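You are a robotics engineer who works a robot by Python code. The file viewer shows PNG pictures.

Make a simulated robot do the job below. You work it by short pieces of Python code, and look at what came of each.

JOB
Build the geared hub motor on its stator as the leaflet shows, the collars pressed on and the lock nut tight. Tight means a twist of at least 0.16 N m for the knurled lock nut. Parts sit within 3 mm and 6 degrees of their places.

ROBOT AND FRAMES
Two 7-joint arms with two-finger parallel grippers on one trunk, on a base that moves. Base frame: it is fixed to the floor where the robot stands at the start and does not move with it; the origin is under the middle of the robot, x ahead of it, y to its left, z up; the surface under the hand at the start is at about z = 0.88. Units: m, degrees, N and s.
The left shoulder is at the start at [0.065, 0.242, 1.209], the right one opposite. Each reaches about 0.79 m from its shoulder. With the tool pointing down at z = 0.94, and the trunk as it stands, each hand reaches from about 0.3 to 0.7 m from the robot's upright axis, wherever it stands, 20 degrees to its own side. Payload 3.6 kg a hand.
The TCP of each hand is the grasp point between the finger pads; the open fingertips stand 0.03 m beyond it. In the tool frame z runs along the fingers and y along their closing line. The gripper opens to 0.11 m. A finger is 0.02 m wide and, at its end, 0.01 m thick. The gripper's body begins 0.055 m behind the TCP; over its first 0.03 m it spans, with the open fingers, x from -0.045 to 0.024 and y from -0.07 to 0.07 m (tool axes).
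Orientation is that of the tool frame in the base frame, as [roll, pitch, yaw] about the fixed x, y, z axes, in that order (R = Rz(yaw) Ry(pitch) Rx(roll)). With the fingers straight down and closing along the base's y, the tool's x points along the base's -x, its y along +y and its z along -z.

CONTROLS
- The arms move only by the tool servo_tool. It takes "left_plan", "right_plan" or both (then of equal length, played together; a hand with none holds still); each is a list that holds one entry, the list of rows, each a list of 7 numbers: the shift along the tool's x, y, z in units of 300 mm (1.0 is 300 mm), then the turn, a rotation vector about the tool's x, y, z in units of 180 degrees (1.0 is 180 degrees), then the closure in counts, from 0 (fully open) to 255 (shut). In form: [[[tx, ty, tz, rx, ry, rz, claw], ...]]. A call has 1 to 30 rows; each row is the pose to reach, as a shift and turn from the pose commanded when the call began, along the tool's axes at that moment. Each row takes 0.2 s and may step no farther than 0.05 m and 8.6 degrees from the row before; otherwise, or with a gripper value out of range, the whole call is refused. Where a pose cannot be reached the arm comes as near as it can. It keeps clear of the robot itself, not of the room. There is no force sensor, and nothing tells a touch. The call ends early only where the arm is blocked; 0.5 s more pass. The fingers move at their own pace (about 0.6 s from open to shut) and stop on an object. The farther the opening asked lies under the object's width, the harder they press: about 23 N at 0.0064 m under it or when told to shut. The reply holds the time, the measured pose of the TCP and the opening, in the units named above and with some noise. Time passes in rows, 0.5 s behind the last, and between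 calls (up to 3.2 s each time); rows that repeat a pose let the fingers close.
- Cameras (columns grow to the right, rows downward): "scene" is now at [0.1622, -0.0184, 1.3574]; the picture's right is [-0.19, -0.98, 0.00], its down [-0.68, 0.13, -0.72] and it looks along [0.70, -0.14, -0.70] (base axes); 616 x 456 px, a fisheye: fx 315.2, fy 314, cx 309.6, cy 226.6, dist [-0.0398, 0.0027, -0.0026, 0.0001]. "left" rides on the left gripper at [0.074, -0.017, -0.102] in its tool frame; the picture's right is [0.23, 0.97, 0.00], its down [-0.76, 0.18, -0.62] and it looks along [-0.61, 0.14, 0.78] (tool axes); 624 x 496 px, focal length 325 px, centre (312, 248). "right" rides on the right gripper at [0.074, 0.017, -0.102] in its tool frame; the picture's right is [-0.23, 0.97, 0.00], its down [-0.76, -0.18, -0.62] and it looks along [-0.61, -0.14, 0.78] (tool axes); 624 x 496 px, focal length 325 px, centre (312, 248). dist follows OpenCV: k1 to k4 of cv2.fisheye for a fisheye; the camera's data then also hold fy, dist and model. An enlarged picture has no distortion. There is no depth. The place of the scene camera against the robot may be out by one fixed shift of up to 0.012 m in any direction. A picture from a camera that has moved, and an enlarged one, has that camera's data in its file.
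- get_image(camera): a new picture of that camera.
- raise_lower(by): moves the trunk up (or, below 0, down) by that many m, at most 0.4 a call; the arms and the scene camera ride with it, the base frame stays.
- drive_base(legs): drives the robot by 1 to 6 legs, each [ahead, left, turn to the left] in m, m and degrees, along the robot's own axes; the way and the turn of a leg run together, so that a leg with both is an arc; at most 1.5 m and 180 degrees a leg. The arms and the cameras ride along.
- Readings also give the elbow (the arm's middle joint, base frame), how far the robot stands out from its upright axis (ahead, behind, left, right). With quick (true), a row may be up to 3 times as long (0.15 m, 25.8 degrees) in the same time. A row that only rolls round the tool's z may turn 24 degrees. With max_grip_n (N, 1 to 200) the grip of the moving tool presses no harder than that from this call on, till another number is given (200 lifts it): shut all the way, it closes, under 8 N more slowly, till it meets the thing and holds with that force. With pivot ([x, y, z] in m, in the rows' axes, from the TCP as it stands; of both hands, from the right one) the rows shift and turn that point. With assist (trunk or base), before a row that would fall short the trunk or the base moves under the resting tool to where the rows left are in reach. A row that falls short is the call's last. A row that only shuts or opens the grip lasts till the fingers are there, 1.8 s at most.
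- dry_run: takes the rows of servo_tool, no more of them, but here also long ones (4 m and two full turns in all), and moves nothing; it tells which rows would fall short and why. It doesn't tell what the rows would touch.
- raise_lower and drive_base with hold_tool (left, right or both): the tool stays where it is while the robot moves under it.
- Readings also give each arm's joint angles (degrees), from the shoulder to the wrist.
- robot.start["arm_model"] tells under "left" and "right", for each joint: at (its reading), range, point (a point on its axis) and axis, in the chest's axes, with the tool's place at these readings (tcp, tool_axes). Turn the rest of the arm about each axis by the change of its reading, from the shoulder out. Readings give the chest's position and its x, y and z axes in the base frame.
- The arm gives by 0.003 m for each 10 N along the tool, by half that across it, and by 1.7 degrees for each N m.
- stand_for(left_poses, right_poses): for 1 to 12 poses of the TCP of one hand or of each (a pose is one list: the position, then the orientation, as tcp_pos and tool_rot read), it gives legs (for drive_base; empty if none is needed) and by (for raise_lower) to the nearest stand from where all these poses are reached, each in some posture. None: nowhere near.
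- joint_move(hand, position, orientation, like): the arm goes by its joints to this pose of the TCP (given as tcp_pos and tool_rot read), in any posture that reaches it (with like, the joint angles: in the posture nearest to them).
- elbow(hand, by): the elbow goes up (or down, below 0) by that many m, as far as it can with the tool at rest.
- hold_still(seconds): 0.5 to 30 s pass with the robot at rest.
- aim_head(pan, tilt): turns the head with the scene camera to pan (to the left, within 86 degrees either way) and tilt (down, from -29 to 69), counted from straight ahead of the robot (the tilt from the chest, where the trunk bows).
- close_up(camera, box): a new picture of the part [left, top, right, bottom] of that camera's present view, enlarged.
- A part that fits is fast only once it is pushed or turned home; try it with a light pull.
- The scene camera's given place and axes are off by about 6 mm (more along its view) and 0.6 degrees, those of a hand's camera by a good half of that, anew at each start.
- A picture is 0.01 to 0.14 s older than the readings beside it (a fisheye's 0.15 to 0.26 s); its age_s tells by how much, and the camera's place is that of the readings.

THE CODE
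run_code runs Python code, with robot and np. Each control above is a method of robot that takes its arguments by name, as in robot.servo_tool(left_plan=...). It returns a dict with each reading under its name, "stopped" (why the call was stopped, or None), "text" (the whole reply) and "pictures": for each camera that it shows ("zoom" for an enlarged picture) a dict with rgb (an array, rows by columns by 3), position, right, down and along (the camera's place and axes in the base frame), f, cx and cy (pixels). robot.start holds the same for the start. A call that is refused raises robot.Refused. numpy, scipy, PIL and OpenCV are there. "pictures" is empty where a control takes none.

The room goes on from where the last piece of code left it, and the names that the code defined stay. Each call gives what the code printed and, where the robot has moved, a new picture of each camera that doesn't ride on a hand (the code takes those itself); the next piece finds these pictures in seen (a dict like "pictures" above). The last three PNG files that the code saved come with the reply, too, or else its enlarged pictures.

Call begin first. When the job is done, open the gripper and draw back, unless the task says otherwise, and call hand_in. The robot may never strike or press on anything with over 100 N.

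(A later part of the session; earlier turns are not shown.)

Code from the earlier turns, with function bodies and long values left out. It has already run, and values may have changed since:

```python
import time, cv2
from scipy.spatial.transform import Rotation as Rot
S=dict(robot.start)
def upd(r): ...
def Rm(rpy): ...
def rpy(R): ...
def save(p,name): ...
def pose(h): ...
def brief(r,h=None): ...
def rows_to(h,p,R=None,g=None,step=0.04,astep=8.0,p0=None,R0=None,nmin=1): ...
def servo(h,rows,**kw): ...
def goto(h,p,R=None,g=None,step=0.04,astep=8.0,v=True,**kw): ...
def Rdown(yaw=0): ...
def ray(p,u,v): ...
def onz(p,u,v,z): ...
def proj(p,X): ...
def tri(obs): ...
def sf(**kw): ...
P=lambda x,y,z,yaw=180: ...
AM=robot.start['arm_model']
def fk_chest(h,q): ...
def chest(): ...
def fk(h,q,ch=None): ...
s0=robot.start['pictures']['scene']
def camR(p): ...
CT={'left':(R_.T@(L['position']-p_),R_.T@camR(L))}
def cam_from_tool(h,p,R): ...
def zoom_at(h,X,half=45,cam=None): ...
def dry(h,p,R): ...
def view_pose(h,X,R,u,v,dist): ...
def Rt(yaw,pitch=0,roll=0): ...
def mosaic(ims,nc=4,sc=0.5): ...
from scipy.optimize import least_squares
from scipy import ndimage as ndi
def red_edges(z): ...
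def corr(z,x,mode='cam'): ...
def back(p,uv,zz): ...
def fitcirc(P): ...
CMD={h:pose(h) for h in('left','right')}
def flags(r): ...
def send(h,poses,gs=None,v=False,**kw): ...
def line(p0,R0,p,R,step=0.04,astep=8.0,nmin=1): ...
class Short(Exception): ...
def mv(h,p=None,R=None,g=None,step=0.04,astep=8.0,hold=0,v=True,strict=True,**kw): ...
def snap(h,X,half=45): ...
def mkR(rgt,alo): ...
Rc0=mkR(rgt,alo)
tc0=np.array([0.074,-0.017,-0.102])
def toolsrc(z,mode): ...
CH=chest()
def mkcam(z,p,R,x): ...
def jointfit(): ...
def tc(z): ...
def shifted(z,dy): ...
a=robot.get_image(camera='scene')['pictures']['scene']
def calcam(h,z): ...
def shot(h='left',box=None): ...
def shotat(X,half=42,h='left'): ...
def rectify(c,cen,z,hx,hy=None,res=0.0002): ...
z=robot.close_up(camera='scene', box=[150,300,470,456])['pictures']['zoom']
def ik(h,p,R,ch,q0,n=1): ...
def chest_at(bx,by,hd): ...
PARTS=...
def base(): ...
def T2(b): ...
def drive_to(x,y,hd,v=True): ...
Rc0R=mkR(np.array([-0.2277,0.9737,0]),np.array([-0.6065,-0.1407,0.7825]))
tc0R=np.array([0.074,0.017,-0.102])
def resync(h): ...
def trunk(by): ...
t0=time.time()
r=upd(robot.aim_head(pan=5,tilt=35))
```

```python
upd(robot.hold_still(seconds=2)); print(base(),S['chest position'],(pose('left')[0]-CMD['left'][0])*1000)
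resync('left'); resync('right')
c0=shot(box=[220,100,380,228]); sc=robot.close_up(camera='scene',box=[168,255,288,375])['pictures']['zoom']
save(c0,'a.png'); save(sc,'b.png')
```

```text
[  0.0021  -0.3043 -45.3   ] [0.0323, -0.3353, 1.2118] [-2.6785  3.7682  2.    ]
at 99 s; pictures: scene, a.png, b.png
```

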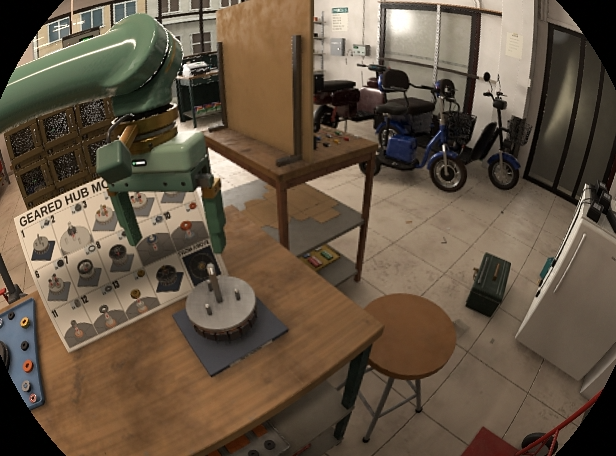

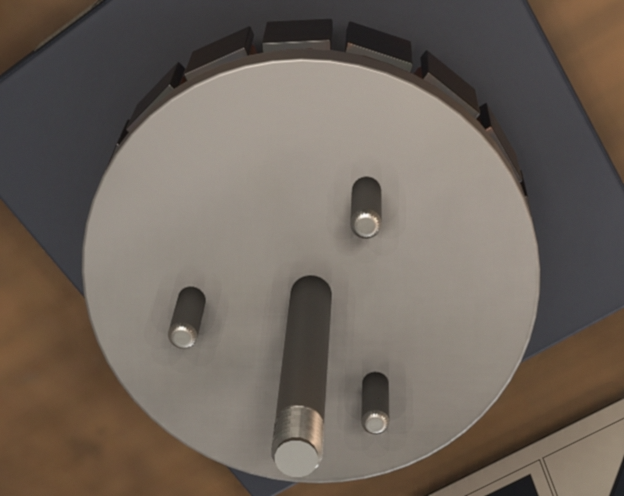

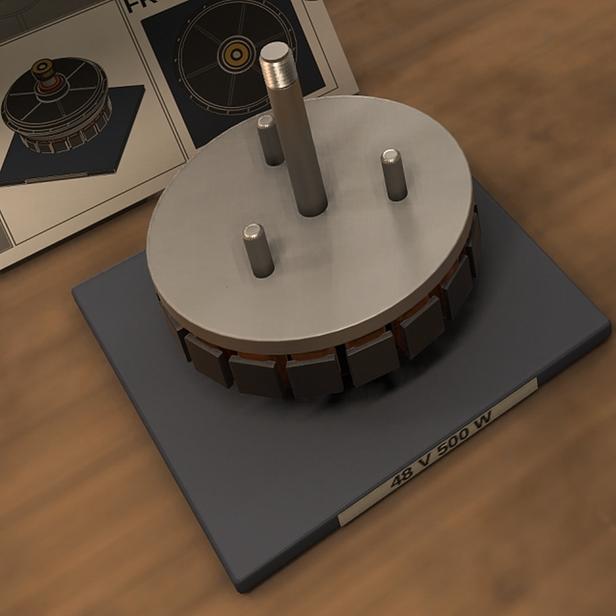

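```python
for n,a_,b_ in [('shaft',(297,456),(275,50)),('p1',(366,224),(253,230)),('p2',(183,335),(391,155)),('p3',(375,422),(266,120)),('foot',(311,296),(312,203))]:
    print(n,tri([(c0,*a_),(sc,*b_)]))
```

```text
shaft (array([ 0.5122, -0.5326,  1.0361]), [0.0009102220088727522, 0.0009102220088729314])
p1 (array([ 0.496 , -0.5035,  0.9711]), [0.0001606137199041807, 0.00016061371990444534])
p2 (array([ 0.4971, -0.564 ,  0.9694]), [0.0005526090210934538, 0.0005526090210936371])
p3 (array([ 0.5467, -0.5326,  0.9727]), [0.0002060078562004632, 0.00020600785620068974])
foot (array([ 0.5136, -0.5333,  0.9491]), [0.00019218648071141908, 0.00019218648071155062])
at 99 s; pictures: none, as the robot has not moved
```

```python
YAW={'left':-45.7}
def yaw_of(R): return np.degrees(np.arctan2(-R[1,0],-R[0,0]))
def go(p=None,yaw=None,h='left',g=None,step=0.04,astep=8.0,hold=0,v=True,tilt=None,**kw):
    """vertical tool; yaw is unwrapped"""
    p0,R0=CMD[h]; y0=yaw_of(R0); y0=y0+360*np.round((YAW[h]-y0)/360)
    p=p0 if p is None else np.array(p,float); yaw=y0 if yaw is None else yaw
    T0=Rot.from_matrix(Rdown(y0).T@R0).as_rotvec(); T1=np.zeros(3) if tilt is None else np.radians(tilt)
    n=int(max(1,np.ceil(np.linalg.norm(p-p0)/step-1e-9),np.ceil((abs(yaw-y0)+np.degrees(np.linalg.norm(T1-T0)))/astep-1e-6)))
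    L=[(p0+(p-p0)*i/n,y0+(yaw-y0)*i/n,T0+(T1-T0)*i/n) for i in range(1,n+1)]; L+=[L[-1]]*hold
    while L:
        k=min(30,len(L))
        while abs(L[k-1][1]-YAW[h])>165: k-=1
        r=send(h,[(q,Rdown(y)@Rot.from_rotvec(t).as_matrix()) for q,y,t in L[:k]],g,v=v and k==len(L),**kw)
        ya=YAW[h]; YAW[h]=L[k-1][1]; L=L[k:]
        if r['flags'] or r['stopped']:
            resync(h); y=yaw_of(CMD[h][1]); YAW[h]=y+360*np.round(((ya+YAW[h])/2-y)/360)
            raise Short(str(r['flags'])+str(r['stopped']))
    return r
ST=np.array([0.513,-0.533])
SVW=[]
for yw in (0,-60,-120,-180,-240,-290):
    R=Rdown(yw); p=np.r_[ST,1.105]+R[:,0]*0.012
    go(p,yw,hold=2); SVW.append(shotat([*ST,0.975],half=85))
save(mosaic(SVW,3,0.7),'a.png')
```

```text
t=101.0 cmd [ 0.501 -0.533  1.105] err mm [-0.2  0.3  0. ] rot [-0. -0.  0.] gap 0.1095 q [129.6, 32.9, -121.6, 91.6, 144.8, -93.2, 121.6]
t=103.3 cmd [ 0.507  -0.5226  1.105 ] err mm [0.8    0.0077 1.    ] rot [-0.01  0.22  0.1 ] gap 0.1095 q [120.4, 38.4, -107.4, 92.7, 140.9, -104.8, 69.6]
t=105.4 cmd [ 0.519  -0.5226  1.105 ] err mm [ 0.2    -0.7923  0.    ] rot [ 0.05  0.09 -0.  ] gap 0.1095 q [110.6, 39.7, -93.6, 90.2, 139.5, -116.8, 15.2]
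t=107.7 cmd [ 0.525 -0.533  1.105] err mm [1.5 1.2 2. ] rot [0.3 0.  0.2] gap 0.1095 q [101.4, 37.3, -80.2, 86.6, 139.0, -128.9, -38.2]
t=109.8 cmd [ 0.519  -0.5434  1.105 ] err mm [-1.     -0.4077 -0.2   ] rot [0.17 0.1  0.2 ] gap 0.1095 q [94.1, 33.8, -69.2, 85.5, 139.8, -140.0, -89.9]
t=111.9 cmd [ 0.5089 -0.5443  1.105 ] err mm [-0.2958  0.8763  0.4   ] rot [ 0.12 -0.26 -0.2 ] gap 0.1095 q [93.3, 33.4, -67.8, 87.7, 140.8, -142.0, -136.4]
at 112 s; pictures: scene, a.png
```

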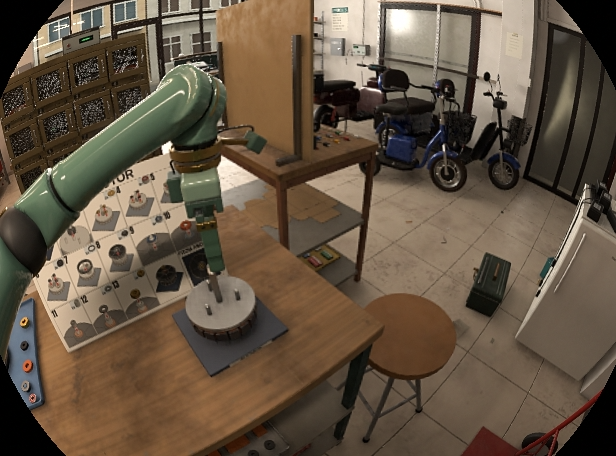

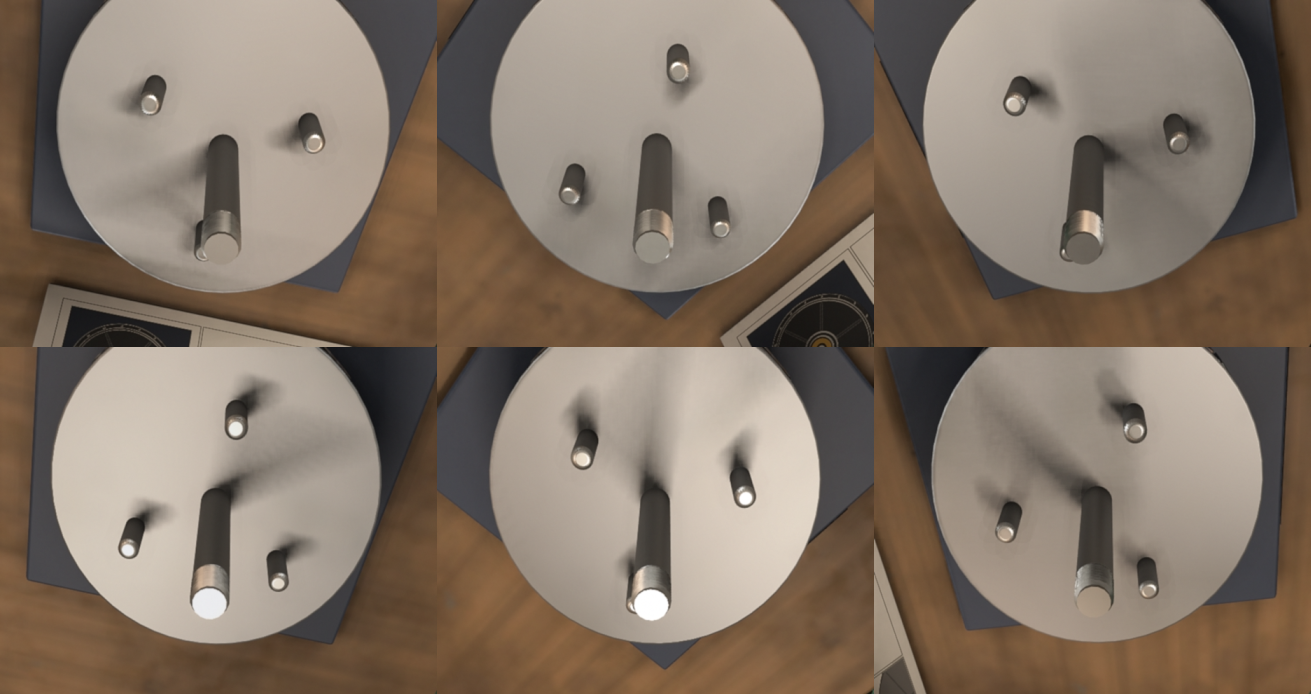

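```python
def sample(c,P,blur=0.8):
    if '_f' not in c: c['_f']=cv2.GaussianBlur(c['rgb'].astype(np.float32),(0,0),blur)
    sh=P.shape[:-1]; uv=proj(c,P.reshape(-1,3)); H,W=c['rgb'].shape[:2]
    ok=(uv[:,0]>1)&(uv[:,0]<W-2)&(uv[:,1]>1)&(uv[:,1]<H-2)
    v=np.stack([ndi.map_coordinates(c['_f'][...,k],[uv[:,1],uv[:,0]],order=1,mode='nearest') for k in range(3)],1)
    return v.reshape(*sh,3),ok.reshape(sh)
def circ_pts(cen,z,r,ang): return np.stack([cen[0]+r*np.cos(ang),cen[1]+r*np.sin(ang),np.full(np.shape(r*ang),z)],-1)
def radial_grad(c,cen,z,rs,ang,sign=0,feat=None):
    P=circ_pts(cen,z,rs[None,:],ang[:,None]); v,ok=sample(c,P)
    if feat is not None: v=feat(v)[...,None]
    g=np.gradient(v,axis=1)
    G=np.linalg.norm(g,axis=2) if sign==0 else np.maximum(0,sign*g.sum(2))
    green=(v[...,1]>v[...,0]*1.12)&(v[...,1]>v[...,2]*1.12) if v.shape[-1]==3 else np.zeros(G.shape,bool)
    return G,ok.all(1),green.any(1)
def coarse(c,cen,z,r,w=0.004,st=0.0003,ang=None,sign=0,feat=None,cap=25):
    ang=np.radians(np.arange(0,360,8.)) if ang is None else ang
    d=np.arange(-w,w+1e-9,st); DX,DY=np.meshgrid(d,d,indexing='ij'); e=max(st*0.7,0.0002)
    def val(rr):
        P=circ_pts(cen,z,rr,ang)[None]+np.stack([DX.ravel(),DY.ravel(),0*DX.ravel()],1)[:,None]
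        v,ok=sample(c,P); return (v if feat is None else feat(v)[...,None]),ok
    (a,o1),(b,o2)=val(r-e),val(r+e)
    G=np.linalg.norm(b-a,axis=2) if sign==0 else np.maximum(0,sign*(b-a).sum(2))
    s=(np.minimum(G,cap)*o1*o2).sum(1); k=np.argmax(s); return np.array([cen[0]+DX.ravel()[k],cen[1]+DY.ravel()[k]])
def fit_edge(c,cen,z,r,w=0.0008,ang=None,sign=0,feat=None,fixr=False,search=0,nogreen=True,st=None):
    ang=np.radians(np.arange(0,360,4.)) if ang is None else ang; cen=np.array(cen[:2],float)
    if search: cen=coarse(c,cen,z,r,search,st or max(0.0002,search/14),ang[::2],sign,feat)
    for it in range(2):
        rs=r+np.linspace(-w,w,41); G,ok,gr=radial_grad(c,cen,z,rs,ang,sign,feat)
        k=np.argmax(G[:,1:-1],1)+1; i=np.arange(len(ang)); y0,y1,y2=G[i,k-1],G[i,k],G[i,k+1]
        off=np.clip(0.5*(y0-y2)/(y0-2*y1+y2-1e-9),-1,1); rr=rs[k]+off*(rs[1]-rs[0])
        good=ok&(k>1)&(k<39)&(y1>0.25*np.median(y1))
        if nogreen: good&=~gr
        P=circ_pts(cen,z,rr,ang)[good]
        f=lambda x:(np.linalg.norm(P[:,:2]-x[:2],axis=1)-(r if fixr else x[2]))*1000
        s=least_squares(f,np.r_[cen,r],loss='cauchy',f_scale=0.08,x_scale=0.001); cen=s.x[:2]; r=r if fixr else s.x[2]
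    inl=np.abs(f(s.x))<0.2
    return dict(c=cen,r=r,z=z,P=P[inl],uv=proj(c,P[inl]),n=int(inl.sum()),N=len(ang),rms=float(np.sqrt(np.mean(f(s.x)[inl]**2))))
def draw(c,circs=(),pts=(),img=None,col=(0,255,255)):
    im=(c['rgb'] if img is None else img).copy()
    for cc in circs:
        cen,z,r=cc[:3]; cl=cc[3] if len(cc)>3 else col
        uv=proj(c,circ_pts(cen,z,r,np.radians(np.arange(0,360,6.))))
        for a_,b_ in zip(uv[0::2],uv[1::2]): cv2.line(im,tuple(np.round(a_*16).astype(int)),tuple(np.round(b_*16).astype(int)),cl,1,cv2.LINE_AA,4)
    for X in pts:
        u,v=proj(c,X)[0]; cv2.drawMarker(im,(int(round(u)),int(round(v))),(255,0,255),cv2.MARKER_CROSS,8,1)
    return im
# rough clicks
cl={'shaft':[(221,248),(652-437,247),(1083-874,248),(209,604-347),(651-437,604-347),(1093-874,601-347)],
'p1':[(314,143),(679-437,71),(1015-874,103),(128,550-347),None,(1149-874,591-347)],
'p2':[(150,103),(570-437,196),None,(278,583-347),(745-437,497-347),(1135-874,430-347)],
'p3':[None,(721-437,229),(1178-874,143),(236,428-347),(582-437,458-347),(1005-874,533-347)]}
for k,v in cl.items():
    X,e=tri([(c,(q[0]+.5)/0.7-.5,(q[1]+.5)/0.7-.5) for c,q in zip(SVW,v) if q]); print(k,X,np.array(e)*1000); globals()['X_'+k]=X
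RIM=[fit_edge(c,X_shaft[:2],0.949,0.066,w=0.002,sign=-1) for c in SVW]
for f in RIM: print(f['c'],f['r'],f['n'],f['rms'])
save(mosaic([draw(c,[(f['c'],f['z'],f['r'])],[X_shaft,X_p1,X_p2,X_p3]) for c,f in zip(SVW,RIM)][:2],2,1),'a.png')
```

```text
shaft [ 0.5117 -0.5316  1.0367] [0.2831 0.2797 0.2824 0.6585 0.2268 0.5549]
p1 [ 0.4946 -0.5023  0.9754] [0.2879 0.3212 0.4415 0.582  0.1709]
p2 [ 0.4951 -0.5611  0.9751] [0.4311 0.642  0.7717 0.2833 0.5772]
p3 [ 0.5456 -0.5314  0.9753] [0.325  0.4243 0.5787 0.2894 0.455 ]
[ 0.513  -0.5318] 0.06488957200111133 69 0.056239481918293824
[ 0.5129 -0.5328] 0.06492341698880782 64 0.08746061726326827
[ 0.5113 -0.5326] 0.06480273594328552 57 0.08756009459800376
[ 0.5099 -0.5317] 0.0644543407537344 61 0.06231725093567382
[ 0.5117 -0.5306] 0.06480904154369262 61 0.10389188820598053
[ 0.5124 -0.531 ] 0.06481573712039357 70 0.08460888520197118
at 112 s; pictures: a.png
```

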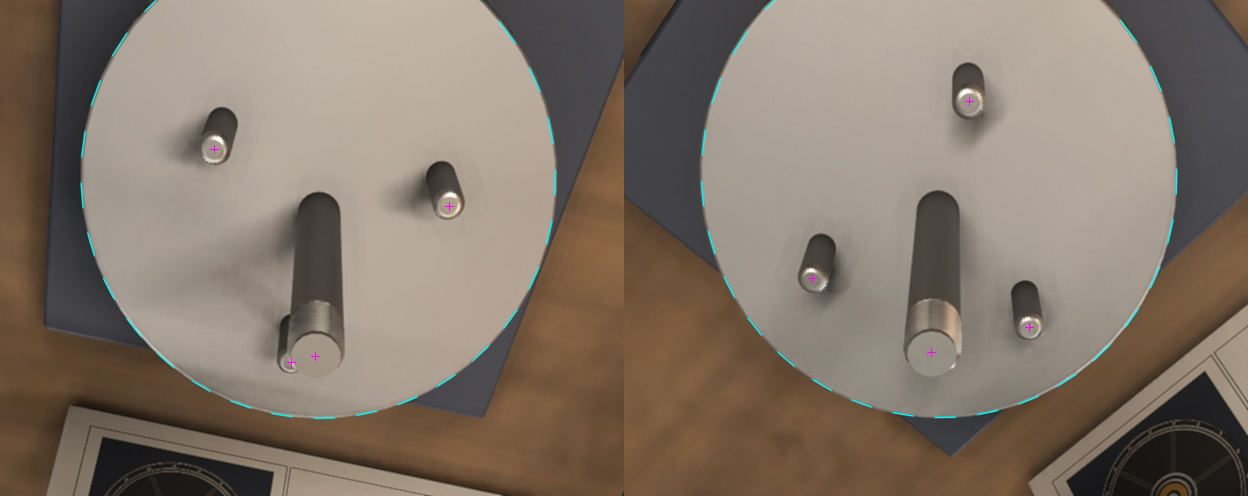

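```python
def adj(c,d):  # small pose change of a camera (world shift, world rotation about camera)
    Rr=Rot.from_rotvec(d[3:6]).as_matrix() if len(d)>3 else np.eye(3)
    o=dict(c); o.update(position=c['position']+d[:3],right=Rr@c['right'],down=Rr@c['down'],along=Rr@c['along']); return o
OB=[]
for i,c in enumerate(SVW):
    o={'rim':RIM[i]['uv']}
    for k,v in cl.items():
        if v[i] is None: continue
        X=globals()['X_'+k]; g=onz(c,(v[i][0]+.5)/0.7-.5,(v[i][1]+.5)/0.7-.5,X[2])
        o[k]=proj(c,g)[0]
    OB.append(o)
def resS(x):
    cx,cy,zp,zn,zs,rp,ph=x[:7]; out=[]
    for i,(c,o) in enumerate(zip(SVW,OB)):
        d=x[7+6*i:13+6*i]; cc=adj(c,d); out+=list(d[:3]/0.0005)+list(np.degrees(d[3:])/0.12)
        P=back(cc,o['rim'],zp); out+=list((np.linalg.norm(P[:,:2]-[cx,cy],axis=1)-rp)/0.0003)
        for k,X in dict(shaft=[cx,cy,zs],**{n:[cx+0.03375*np.cos(ph+a_),cy+0.03375*np.sin(ph+a_),zn] for n,a_ in(('p3',0),('p1',2*np.pi/3),('p2',-2*np.pi/3))}).items():
            if k in o: out+=list((proj(cc,np.array(X))[0]-o[k])/0.7)
    return np.array(out)
s=least_squares(resS,np.r_[0.5117,-0.5316,0.953,0.9753,1.0367,0.064,0,np.zeros(36)],x_scale=0.001)
print(s.x[:7],np.degrees(s.x[6]),np.sqrt(np.diag(np.linalg.inv(s.jac.T@s.jac)))[:7]*1000,np.sqrt(np.mean(s.fun**2)))
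print(s.x[7:].reshape(6,6)*[1000,1000,1000,57.3,57.3,57.3])
XS=s.x[:7].copy()
go(np.r_[XS[:2],1.095]+Rdown(-180)[:,0]*0.02,-180,hold=2)
c=shotat([*XS[:2],1.03],half=42); save(draw(c,[(XS[:2],XS[4],0.0048),(XS[:2],XS[4]-0.001,0.006)]),'a.png')
c2=shotat([XS[0]+0.03375,XS[1],0.97],half=42); save(draw(c2,[((XS[0]+0.03375,XS[1]),XS[3],0.0028),((XS[0]+0.03375,XS[1]),XS[2],0.004)]),'b.png')
sc=robot.close_up(camera='scene',box=[185,255,255,325])['pictures']['zoom']; save(sc,'c.png')
```

```text
[ 0.5112 -0.5315  0.9536  0.9761  1.0374  0.0637  0.005 ] 0.2848725709038483 [0.2413 0.2415 0.4542 0.3971 0.3175 0.0924 1.5828] 0.4755328599674373
[[ 0.5456 -0.2791 -0.134   0.1704  0.1384  0.0442]
 [-0.1114 -0.1253 -0.2956  0.0359  0.0907 -0.0882]
 [-0.5549 -0.4744  0.0551  0.0317  0.0271  0.0129]
 [ 0.7136  0.1898  0.9148 -0.0471  0.1376 -0.0254]
 [-0.2589  0.2082 -0.302   0.0321  0.2483  0.0328]
 [-0.3341  0.4808 -0.2382  0.129   0.1459 -0.0208]]
t=115.3 cmd [ 0.5312 -0.5315  1.095 ] err mm [-0.1568 -0.3359  1.3   ] rot [ 0.2 -0.1  0. ] gap 0.1095 q [107.7, 38.4, -91.7, 86.6, 137.2, -117.2, -46.8]
at 115 s; pictures: scene, a.png, b.png, c.png
```

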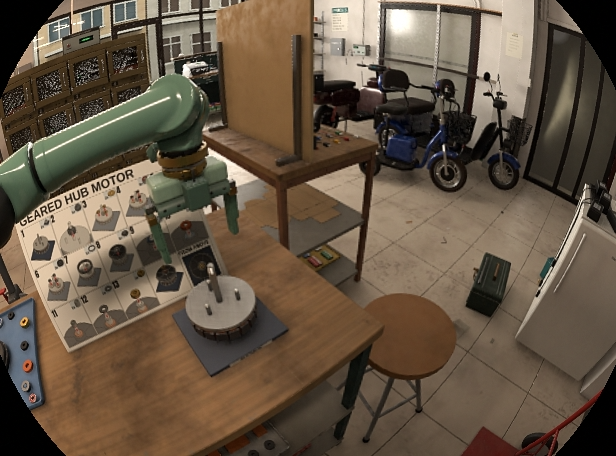

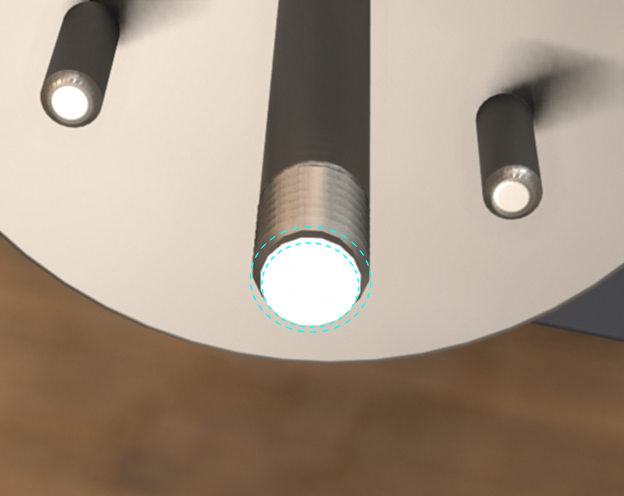

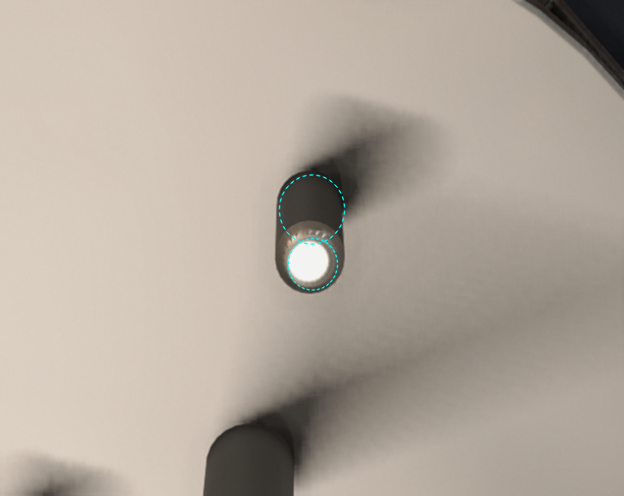

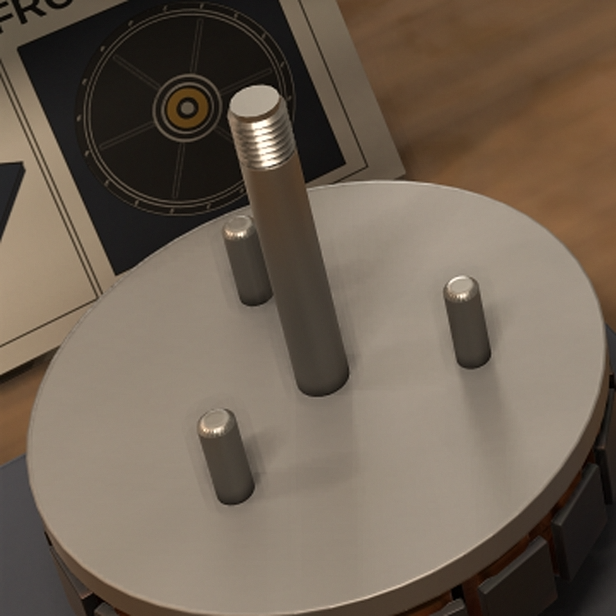

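```python
go([0.47,-0.40,1.11],-90); go([0.50,0.0,1.06],-20)
def hover_view(X,yaw,zt=0.975,dx=0.0,half=42):
    R=Rdown(yaw); go(np.r_[X[:2],zt]+R[:,0]*dx,yaw,hold=2); return shotat(X,half)
Xs=np.array([0.581,0.157,0.9])
V=[hover_view(Xs,0,0.975,0.02,60),hover_view(Xs,-90,0.975,0.02,60),hover_view(Xs,-170,0.975,0.02,60)]
for c,n in zip(V,'abc'): save(c,n+'.png')
```

```text
t=118.0 cmd [ 0.47 -0.4   1.11] err mm [-0.6 -0.1  1. ] rot [ 0.  -0.   0.2] gap 0.1095 q [131.7, 59.2, -112.7, 121.0, 142.1, -106.4, 47.4]
t=121.4 cmd [0.5  0.   1.06] err mm [-0.4  0.9  0.1] rot [-0.32  0.01 -0.  ] gap 0.1095 q [108.2, 134.8, -84.9, 123.3, 139.5, -132.7, 62.5]
t=123.0 cmd [0.561 0.157 0.975] err mm [ 0.2 -0.3  2.5] rot [-0.2  0.  -0.1] gap 0.1095 q [128.5, 132.9, -97.0, 84.8, 115.0, -131.0, 43.6]
t=126.3 cmd [0.581 0.177 0.975] err mm [-0.2 -0.6  1.6] rot [-0.   0.1  0.1] gap 0.1095 q [136.8, 128.9, -96.0, 75.7, 111.0, -137.1, -49.4]
t=129.0 cmd [0.6007 0.1605 0.975 ] err mm [1.3038 0.827  0.2   ] rot [-0.03  0.2   0.1 ] gap 0.1095 q [142.3, 126.2, -99.4, 73.9, 109.7, -139.1, -126.8]
at 129 s; pictures: scene, a.png, b.png, c.png
```

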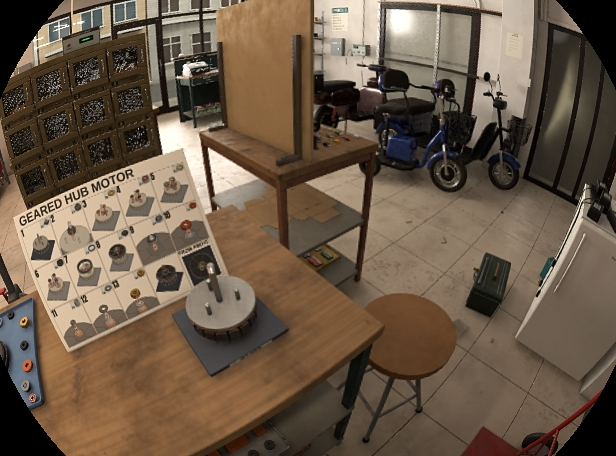

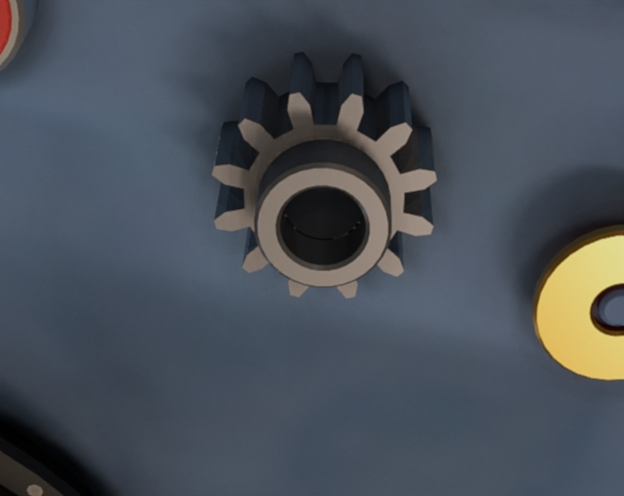

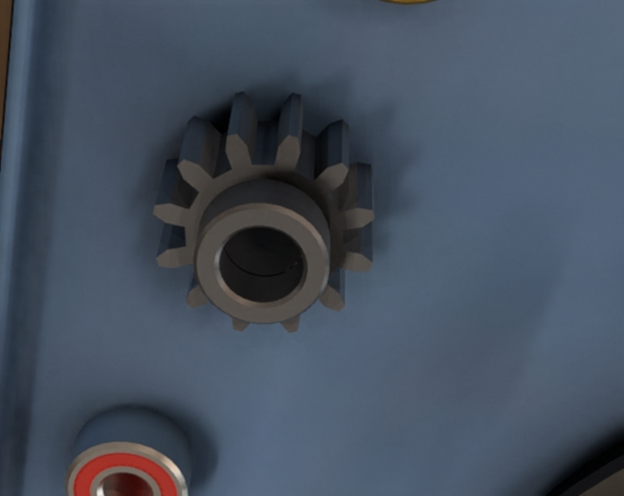

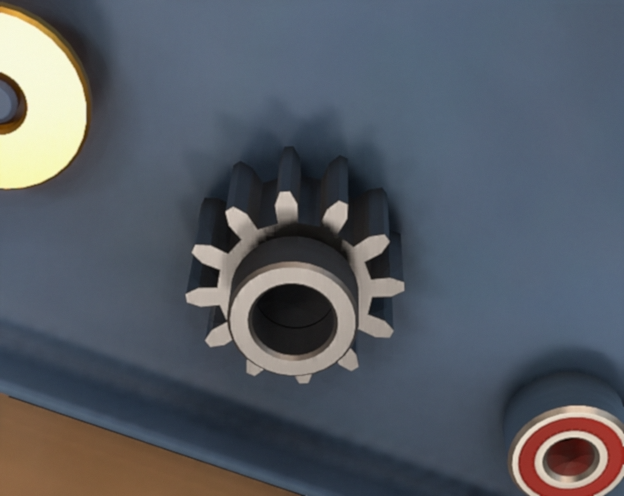

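```python
Xh,e=tri([(V[0],323,227),(V[1],262,265),(V[2],293,319)]); print(Xh,np.array(e)*1000)
def multi(V,cen,z,r,**kw):
    F=[fit_edge(c,cen,z,r,**kw) for c in V]
    def f(x): return np.concatenate([(np.linalg.norm(back(c,F_['uv'],x[2])[:,:2]-x[:2],axis=1)-x[3])*1000 for c,F_ in zip(V,F)])
    s=least_squares(f,np.r_[cen[:2],z,r],x_scale=0.001)
    print('multi',s.x,'rms',np.sqrt(np.mean(s.fun**2)).round(3),[(f_['n'],round(f_['r']*1000,2)) for f_ in F]); return s.x,F
x,F=multi(V,Xh,Xh[2],0.0095,search=0.0015,sign=-1)
x2,F2=multi(V,Xh,Xh[2],0.0066,search=0.001,sign=1,w=0.0005)
def vheight(c,cen,r,uv,z0=0.88,z1=1.06):
    """height at which the ray through uv meets the cylinder of radius r round cen (near side)"""
    o,d=ray(c,*uv); a=d[0]**2+d[1]**2; q=o[:2]-cen[:2]; b=2*q@d[:2]; cc=q@q-r*r; t=(-b-np.sqrt(b*b-4*a*cc))/(2*a); return (o+t*d)[2]
for c,f,uvs in[(V[0],F[0],[(298,92),(302,52),(352,93),(354,54)]),(V[1],F[1],[(236,135),(241,92)]),(V[2],F[2],[(287,191),(289,146)])]:
    print([round(vheight(c,f['c'],0.0175,uv),4) for uv in uvs])
for c,f,uv in[(V[0],F[0],(325,140)),(V[1],F[1],(265,179)),(V[2],F[2],(293,236))]: print(vheight(c,f['c'],0.010,uv))
print(np.linalg.norm(np.diff(back(V[0],np.array([[213,173],[433,230.]]),0.899),axis=0)))
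```

```text
[0.5733 0.1568 0.9084] [0.3249 0.5392 0.4704]
multi [0.5731 0.1569 0.9088 0.0095] rms 0.483 [(90, np.float64(9.33)), (74, np.float64(9.78)), (84, np.float64(9.41))]
multi [0.5731 0.1569 0.909  0.0066] rms 0.491 [(87, np.float64(6.73)), (79, np.float64(6.29)), (86, np.float64(6.76))]
[np.float64(0.901), np.float64(0.8858), np.float64(0.9009), np.float64(0.8859)]
[np.float64(0.9024), np.float64(0.8865)]
[np.float64(0.9003), np.float64(0.8846)]
0.9007689844953706
0.9012821180782107
0.9000558969867041
0.033928166917226575
at 129 s; pictures: none, as the robot has not moved
```

```python
def gcount(gap): return float(np.clip(255*(1-gap/0.11),0,255))
TIP=0.0297
def toolcam(c):  # same picture, camera given in a frame where the tool is at the origin, pointing down with yaw 0
    o=cam_from_tool(c['h'],np.zeros(3),Rdown(0)); o.update({k:c[k] for k in('rgb','f','cx','cy','gap')}); return o
def hand_shot(half=48,zoff=-0.024):
    p,R=CMD['left']; return shotat(p+[0,0,zoff],half)
sunxy=np.array([0.5731,0.1569])
go(np.r_[sunxy,0.955],-60,g=gcount(0.038),hold=2)
c=shotat([*sunxy,0.905],50); f=fit_edge(c,sunxy,0.9088,0.0095,search=0.002,sign=-1,w=0.0008); print(f['c'],f['r'],f['n'])
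go(np.r_[f['c'],0.9008+0.0015+TIP],hold=2,step=0.01)
c=hand_shot(); f=fit_edge(c,f['c'],0.9088,0.0095,search=0.002,sign=-1); print(f['c']-CMD['left'][0][:2],f['r'],f['n'])
save(draw(c,[(f['c'],f['z'],f['r'])]),'a.png')
```

```text
t=132.2 cmd [0.5731 0.1569 0.955 ] err mm [ 1.2 -2.1  0.2] rot [ 0.19 -0.12  0.2 ] gap 0.0377 q [122.9, 130.5, -101.1, 81.6, 112.2, -118.0, -22.8]
[0.5725 0.157 ] 0.009760904266611687 62
t=133.3 cmd [0.5725 0.157  0.932 ] err mm [2.3519 0.0764 0.6   ] rot [ 0.14 -0.04 -0.  ] gap 0.0377 q [125.2, 131.2, -105.0, 80.6, 108.7, -114.3, -25.5]
[0.0004 0.    ] 0.009389747456222884 60
at 133 s; pictures: scene, a.png
```

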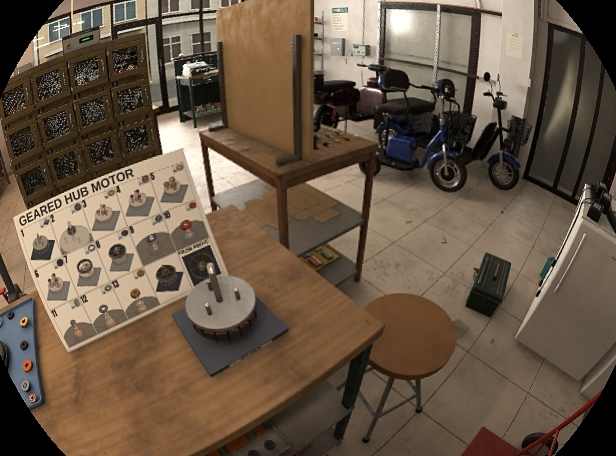

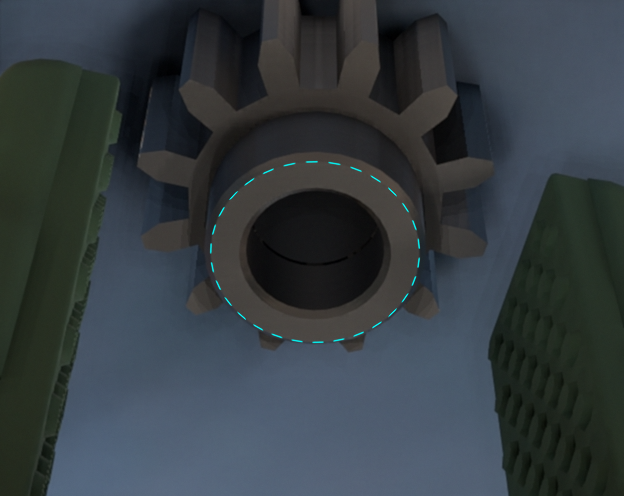

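```python
def grip(g,h='left',n=4,**kw):
    r=send(h,[CMD[h]]*n,g,**kw); print('gap',S[h+'_finger_gap']); return r
def up(dz,h='left',step=0.02,**kw): return go(CMD[h][0]+[0,0,dz],h=h,step=step,**kw)
grip(255)
ca=toolcam(hand_shot()); up(0.03,hold=1); cb=toolcam(hand_shot())
zt=0.9088-0.932
for c in(ca,cb):
    for r_,sg in((0.0094,-1),(0.0068,1),(0.0062,1)):
        f=fit_edge(c,[0,0],zt,r_,search=0.002,sign=sg,w=0.0004); print(f['c']*1000,f['r']*1000,f['n'],f['rms'])
save(ca,'a.png'); save(draw(cb,[(f['c'],f['z'],f['r'])]),'b.png')
```

```text
gap 0.0192
t=135.4 cmd [0.5725 0.157  0.962 ] err mm [ 1.5519 -0.7236  0.5   ] rot [ 0.09  0.05 -0.  ] gap 0.0192 q [122.3, 130.5, -100.6, 81.9, 112.8, -118.7, -22.4]
[-0.712  0.065] 9.268444777787193 38 0.08193683704980236
[0.3578 0.1469] 6.798139928064934 90 0.02113548703858241
[-0.1661 -0.0001] 6.290486854957007 79 0.07637036349531744
[-0.6187 -0.0063] 9.3452213841219 29 0.05985840503164466
[0.35   0.1473] 6.798527922872122 73 0.021438554127217894
[-0.0054  0.0769] 6.179635695352149 71 0.028842668000328513
at 135 s; pictures: scene, a.png, b.png
```

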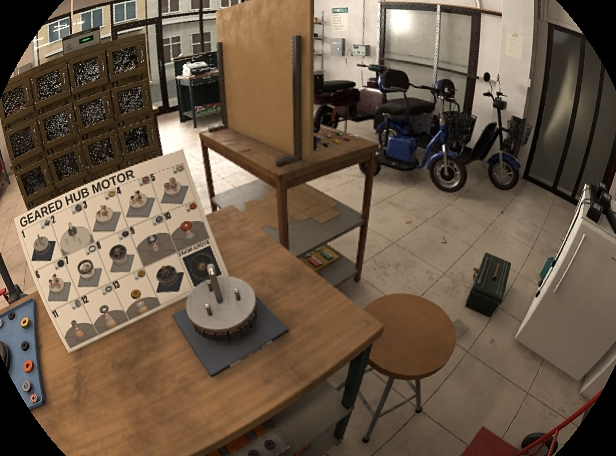

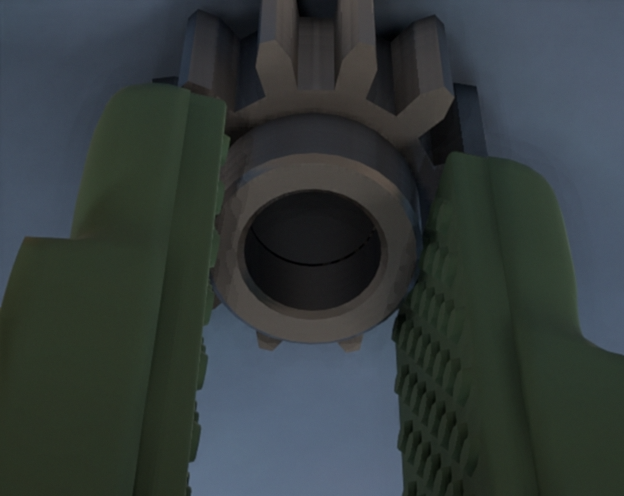

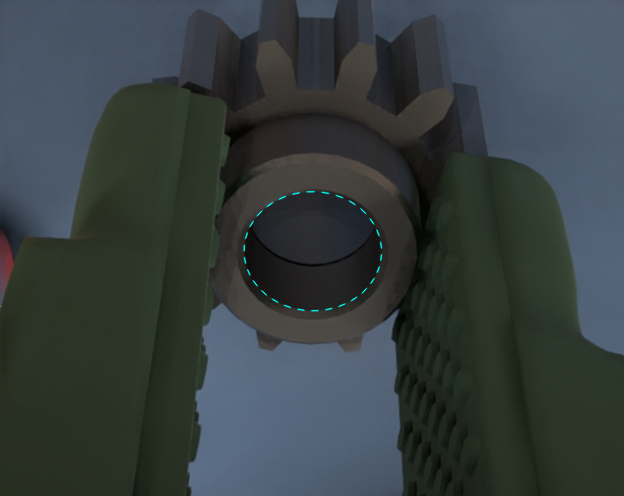

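```python
def to_stator(p,yaw):
    p0=CMD['left'][0]
    if p0[2]<1.05: go([p0[0],p0[1],max(p0[2],0.99)],v=False); 
    go([0.50,0.0,1.08],(YAW['left']+yaw)/2,v=False); go([0.47,-0.38,1.12],yaw,v=False); go([p[0],p[1],1.12],v=False); go(p,hold=2,step=0.02)
def w2(v,yaw=None):  # toolcam xy -> world xy
    a=np.radians(YAW['left'] if yaw is None else yaw); return np.array([[np.cos(a),-np.sin(a)],[np.sin(a),np.cos(a)]])@np.array(v[:2])
STC=XS[:2].copy(); ZP,ZN,ZS,RP=XS[2:6]
def loc_rim(show=False):
    c=shotat([*STC,ZP],half=105)
    f=fit_edge(c,STC,ZP,RP,w=0.001,sign=-1,search=0.004,ang=np.radians(np.arange(0,360,2.)))
    # height from the radius
    zz=c['position'][2]-(c['position'][2]-ZP)*RP/f['r']; cc,_=fitcirc(back(c,f['uv'],zz))
    print(f"rim at nominal z: {(f['c']-STC)*1000} r {f['r']*1000:.2f} n {f['n']} | by radius: {(cc-STC)*1000} dz {(zz-ZP)*1000:.2f}")
    return c,f,cc,zz-ZP
inh=np.array([0.00035,0.00015])
to_stator(np.r_[STC+w2([0.028,0],-60),1.088],-60)
c,f,cc,dz=loc_rim()
c2=shotat([*STC,ZS],42); f2=fit_edge(c2,STC,ZS,0.0049,search=0.002,w=0.0004); print('top',(f2['c']-STC)*1000,f2['r']*1000,f2['n'], 'with dz',(fitcirc(back(c2,f2['uv'],ZS+dz))[0]-STC)*1000)
save(draw(c,[(f['c'],f['z'],f['r'])]),'a.png'); save(draw(c2,[(f2['c'],f2['z'],f2['r'])]),'b.png')
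```

```text
t=142.6 cmd [ 0.5252 -0.5557  1.088 ] err mm [0.1432 0.7128 1.4   ] rot [ 0.  -0.  -0.1] gap 0.0192 q [93.4, 32.4, -70.7, 82.5, 134.8, -135.4, 84.8]
rim at nominal z: [ 0.559  -0.1137] r 63.84 n 102 | by radius: [ 0.4698 -0.0414] dz 0.61
top [ 0.652  -0.2104] 4.989356023800188 74 with dz [ 0.5001 -0.0757]
at 143 s; pictures: scene, a.png, b.png
```

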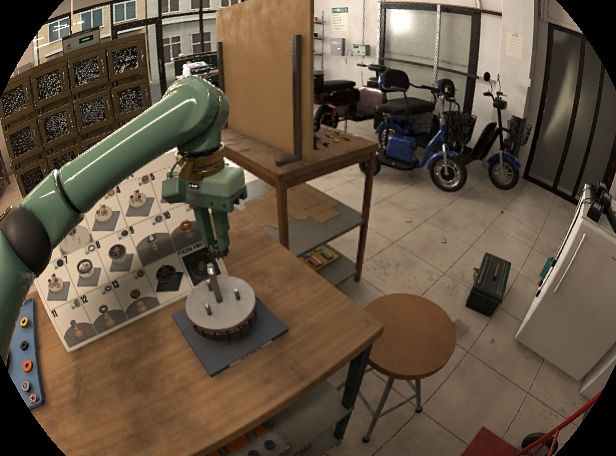

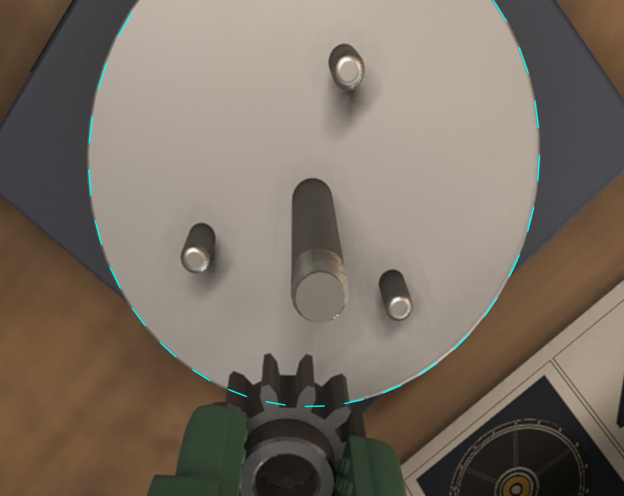

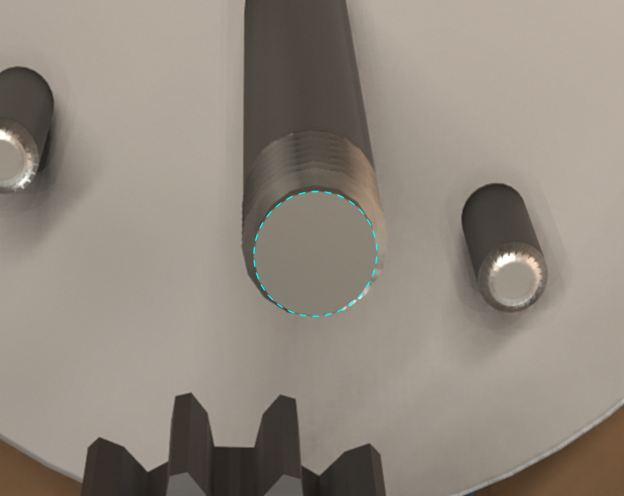

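```python
def fkp(h='left'): return fk(h,S[h+'_joint angles'])[0]
def fkc(h='left'): return chest()[1]@fk_chest(h,S[h+'_joint angles'])[0]   # without the chest's noisy place
def descend(dz,step=0.002,tol=0.0018,per=None,v=True):
    """go down by dz in calls; stop if the joints show that the tool lags"""
    per=per or step; p0=CMD['left'][0].copy(); f0=fkc(); done=0; log=[]
    while done<dz-1e-6:
        d=min(per,dz-done); done+=d; go(p0-[0,0,done],step=step,v=False,hold=1)
        lag=(fkc()-f0)+[0,0,done]; log.append((round(done*1000,1),(lag*1000).round(1).tolist()))
        if lag[2]>tol: 
            print('STALL',log); return False
    if v: print('lag',log)
    return True
go(np.r_[STC+[0.0005,-0.0001]-w2(inh),1.088],hold=2,step=0.02)
c,f,cc,dz=loc_rim()
go(np.r_[cc-w2(inh),1.088],hold=2)
c,f,cc,dz=loc_rim(); print('off',(CMD['left'][0][:2]+w2(inh)-cc)*1000)
save(draw(c,[(f['c'],f['z'],f['r'])]),'a.png')
save(robot.close_up(camera='scene',box=[175,225,255,305])['pictures']['zoom'],'b.png')
```

```text
t=143.7 cmd [ 0.5114 -0.5313  1.088 ] err mm [ 0.4481 -0.464   0.8   ] rot [-0.04 -0.14  0.  ] gap 0.0192 q [93.8, 37.1, -72.1, 90.7, 136.9, -134.1, 88.0]
rim at nominal z: [-0.2715  0.3646] r 63.94 n 116 | by radius: [-0.4738  0.6004] dz 0.98
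t=145.0 cmd [ 0.5104 -0.5306  1.088 ] err mm [ 0.5219 -0.9644 -0.7   ] rot [-0.12 -0.19 -0.2 ] gap 0.0192 q [93.9, 37.3, -72.2, 91.2, 137.1, -134.0, 88.3]
rim at nominal z: [0.1777 0.1173] r 63.82 n 110 | by radius: [0.0498 0.2742] dz 0.53
off [-0.5236  0.3262]
at 145 s; pictures: scene, a.png, b.png
```

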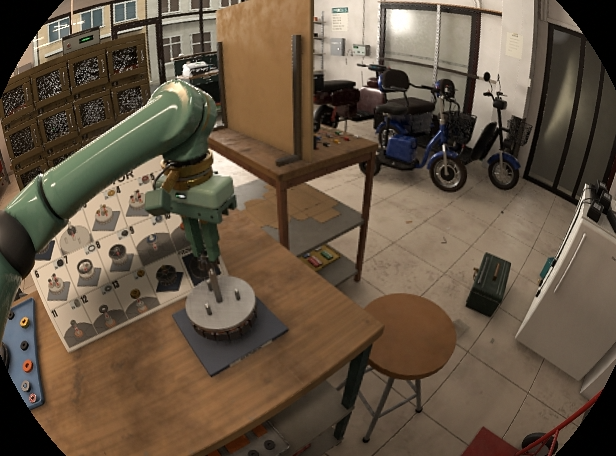

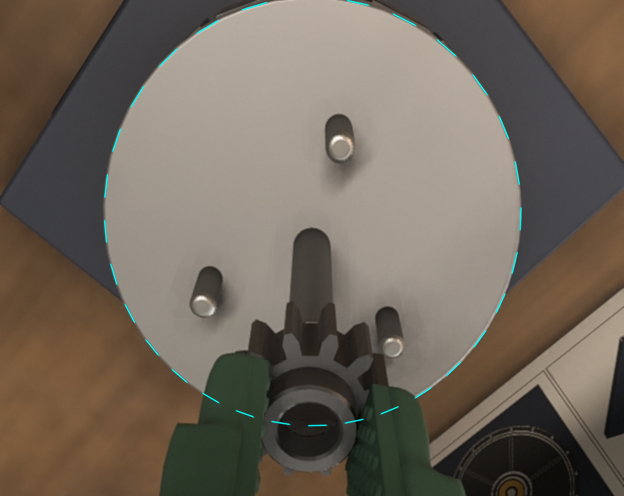

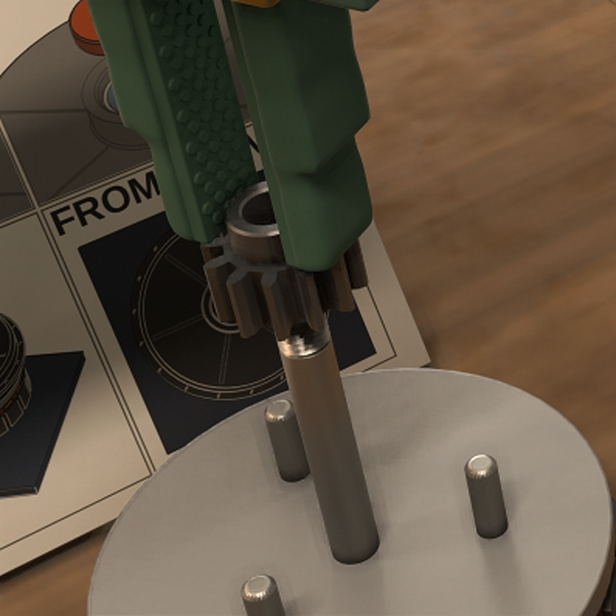

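```python
go(np.r_[STC+[0.0,0.0002]-w2(inh),1.088],hold=1)
ok=descend(0.012,0.002)
c=toolcam(hand_shot()); f=fit_edge(c,[0,0],zt,0.0068,search=0.002,sign=1,w=0.0004); print(f['c']*1000,f['r']*1000,f['n'])
save(c,'a.png')
```

```text
t=145.5 cmd [ 0.5109 -0.531   1.088 ] err mm [-0.4519 -1.464  -0.2   ] rot [-0.09 -0.05 -0.1 ] gap 0.0192 q [93.8, 37.2, -72.2, 91.1, 137.0, -134.0, 88.1]
lag [(2.0, [-0.2, 0.5, -0.4]), (4.0, [-0.2, -0.3, 0.5]), (6.0, [-0.6, 0.2, 0.3]), (8.0, [-0.7, -0.0, 0.5]), (10.0, [0.2, -0.2, 0.5]), (12.0, [-0.9, -0.3, 1.1])]
[0.4614 0.1661] 6.8007148880668415 74
at 149 s; pictures: scene, a.png
```

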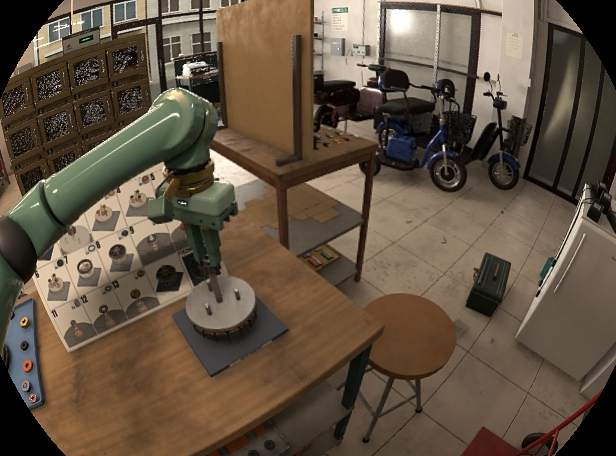

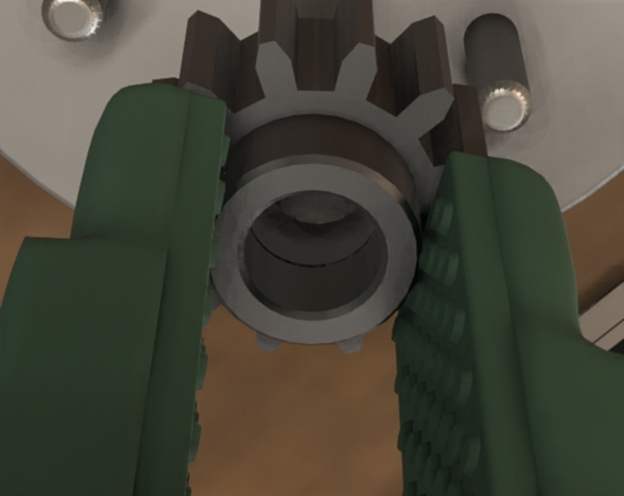

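```python
ok=descend(0.068,0.005,per=0.017,tol=0.0025)
if ok: ok=descend(0.007,0.002)
c=hand_shot(70); save(c,'a.png'); print(CMD['left'][0])
f=fit_edge(toolcam(c),[0,0],zt,0.0068,search=0.002,sign=1,w=0.0004); print(f['c']*1000,f['r']*1000,f['n'])
save(robot.close_up(camera='scene',box=[175,245,255,325])['pictures']['zoom'],'b.png')
```

```text
lag [(17.0, [0.4, 0.3, -0.0]), (34.0, [0.4, 0.5, -0.2]), (51.0, [1.0, 0.5, -0.2]), (68.0, [1.4, 0.1, -0.4])]
lag [(2.0, [-1.1, 0.2, -0.2]), (4.0, [-1.4, -0.4, -0.8]), (6.0, [-0.6, 0.2, 0.4]), (7.0, [-0.9, -0.8, 1.2])]
[ 0.5109 -0.531   1.001 ]
[0.4792 0.1716] 6.791591495516801 57
at 155 s; pictures: scene, a.png, b.png
```

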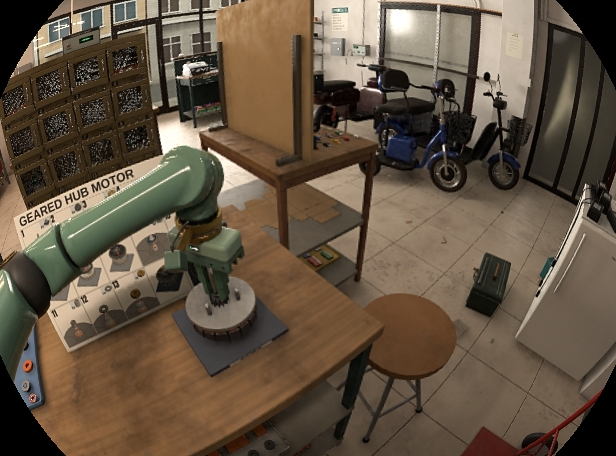

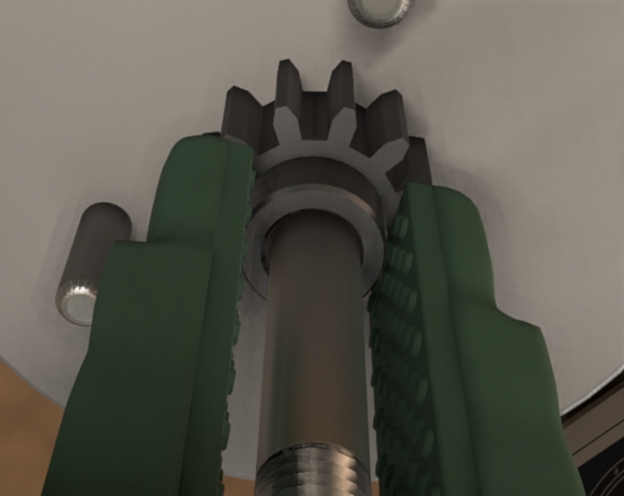

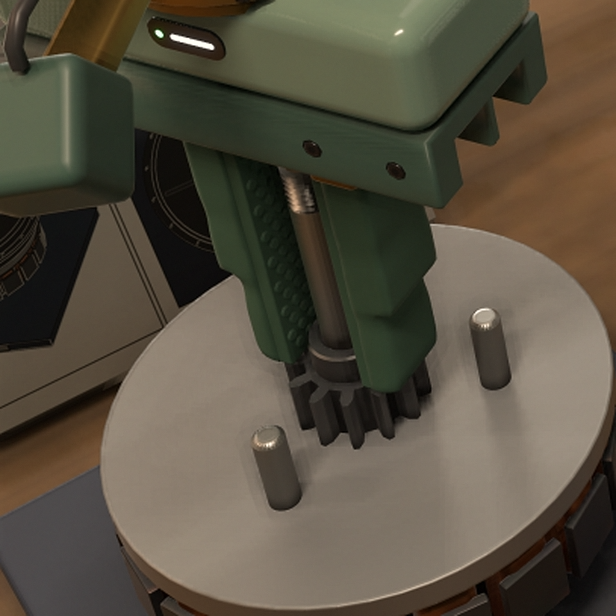

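```python
grip(gcount(0.027))
c=hand_shot(70); save(c,'a.png')
f=fit_edge(toolcam(c),[0,0],zt,0.0094,search=0.002,sign=-1,w=0.0004); print(f['c']*1000,f['r']*1000,f['n'])
go(np.r_[CMD['left'][0][:2],1.095],step=0.025,hold=1)
c=shotat([*STC,ZP+0.01],60)
save(draw(c,[(STC,ZP+0.024,0.0094),(STC,ZP+0.016,0.0172),(STC,ZP,0.0172)]),'b.png')
```

```text
gap 0.0273
[ 1.2538 -0.2228] 9.445807445962751 58
t=157.9 cmd [ 0.5109 -0.531   1.095 ] err mm [-0.2519 -0.564   0.4   ] rot [ 0.05 -0.09 -0.  ] gap 0.0273 q [94.7, 37.0, -72.4, 90.6, 138.2, -134.7, 88.7]
at 158 s; pictures: scene, a.png, b.png
```

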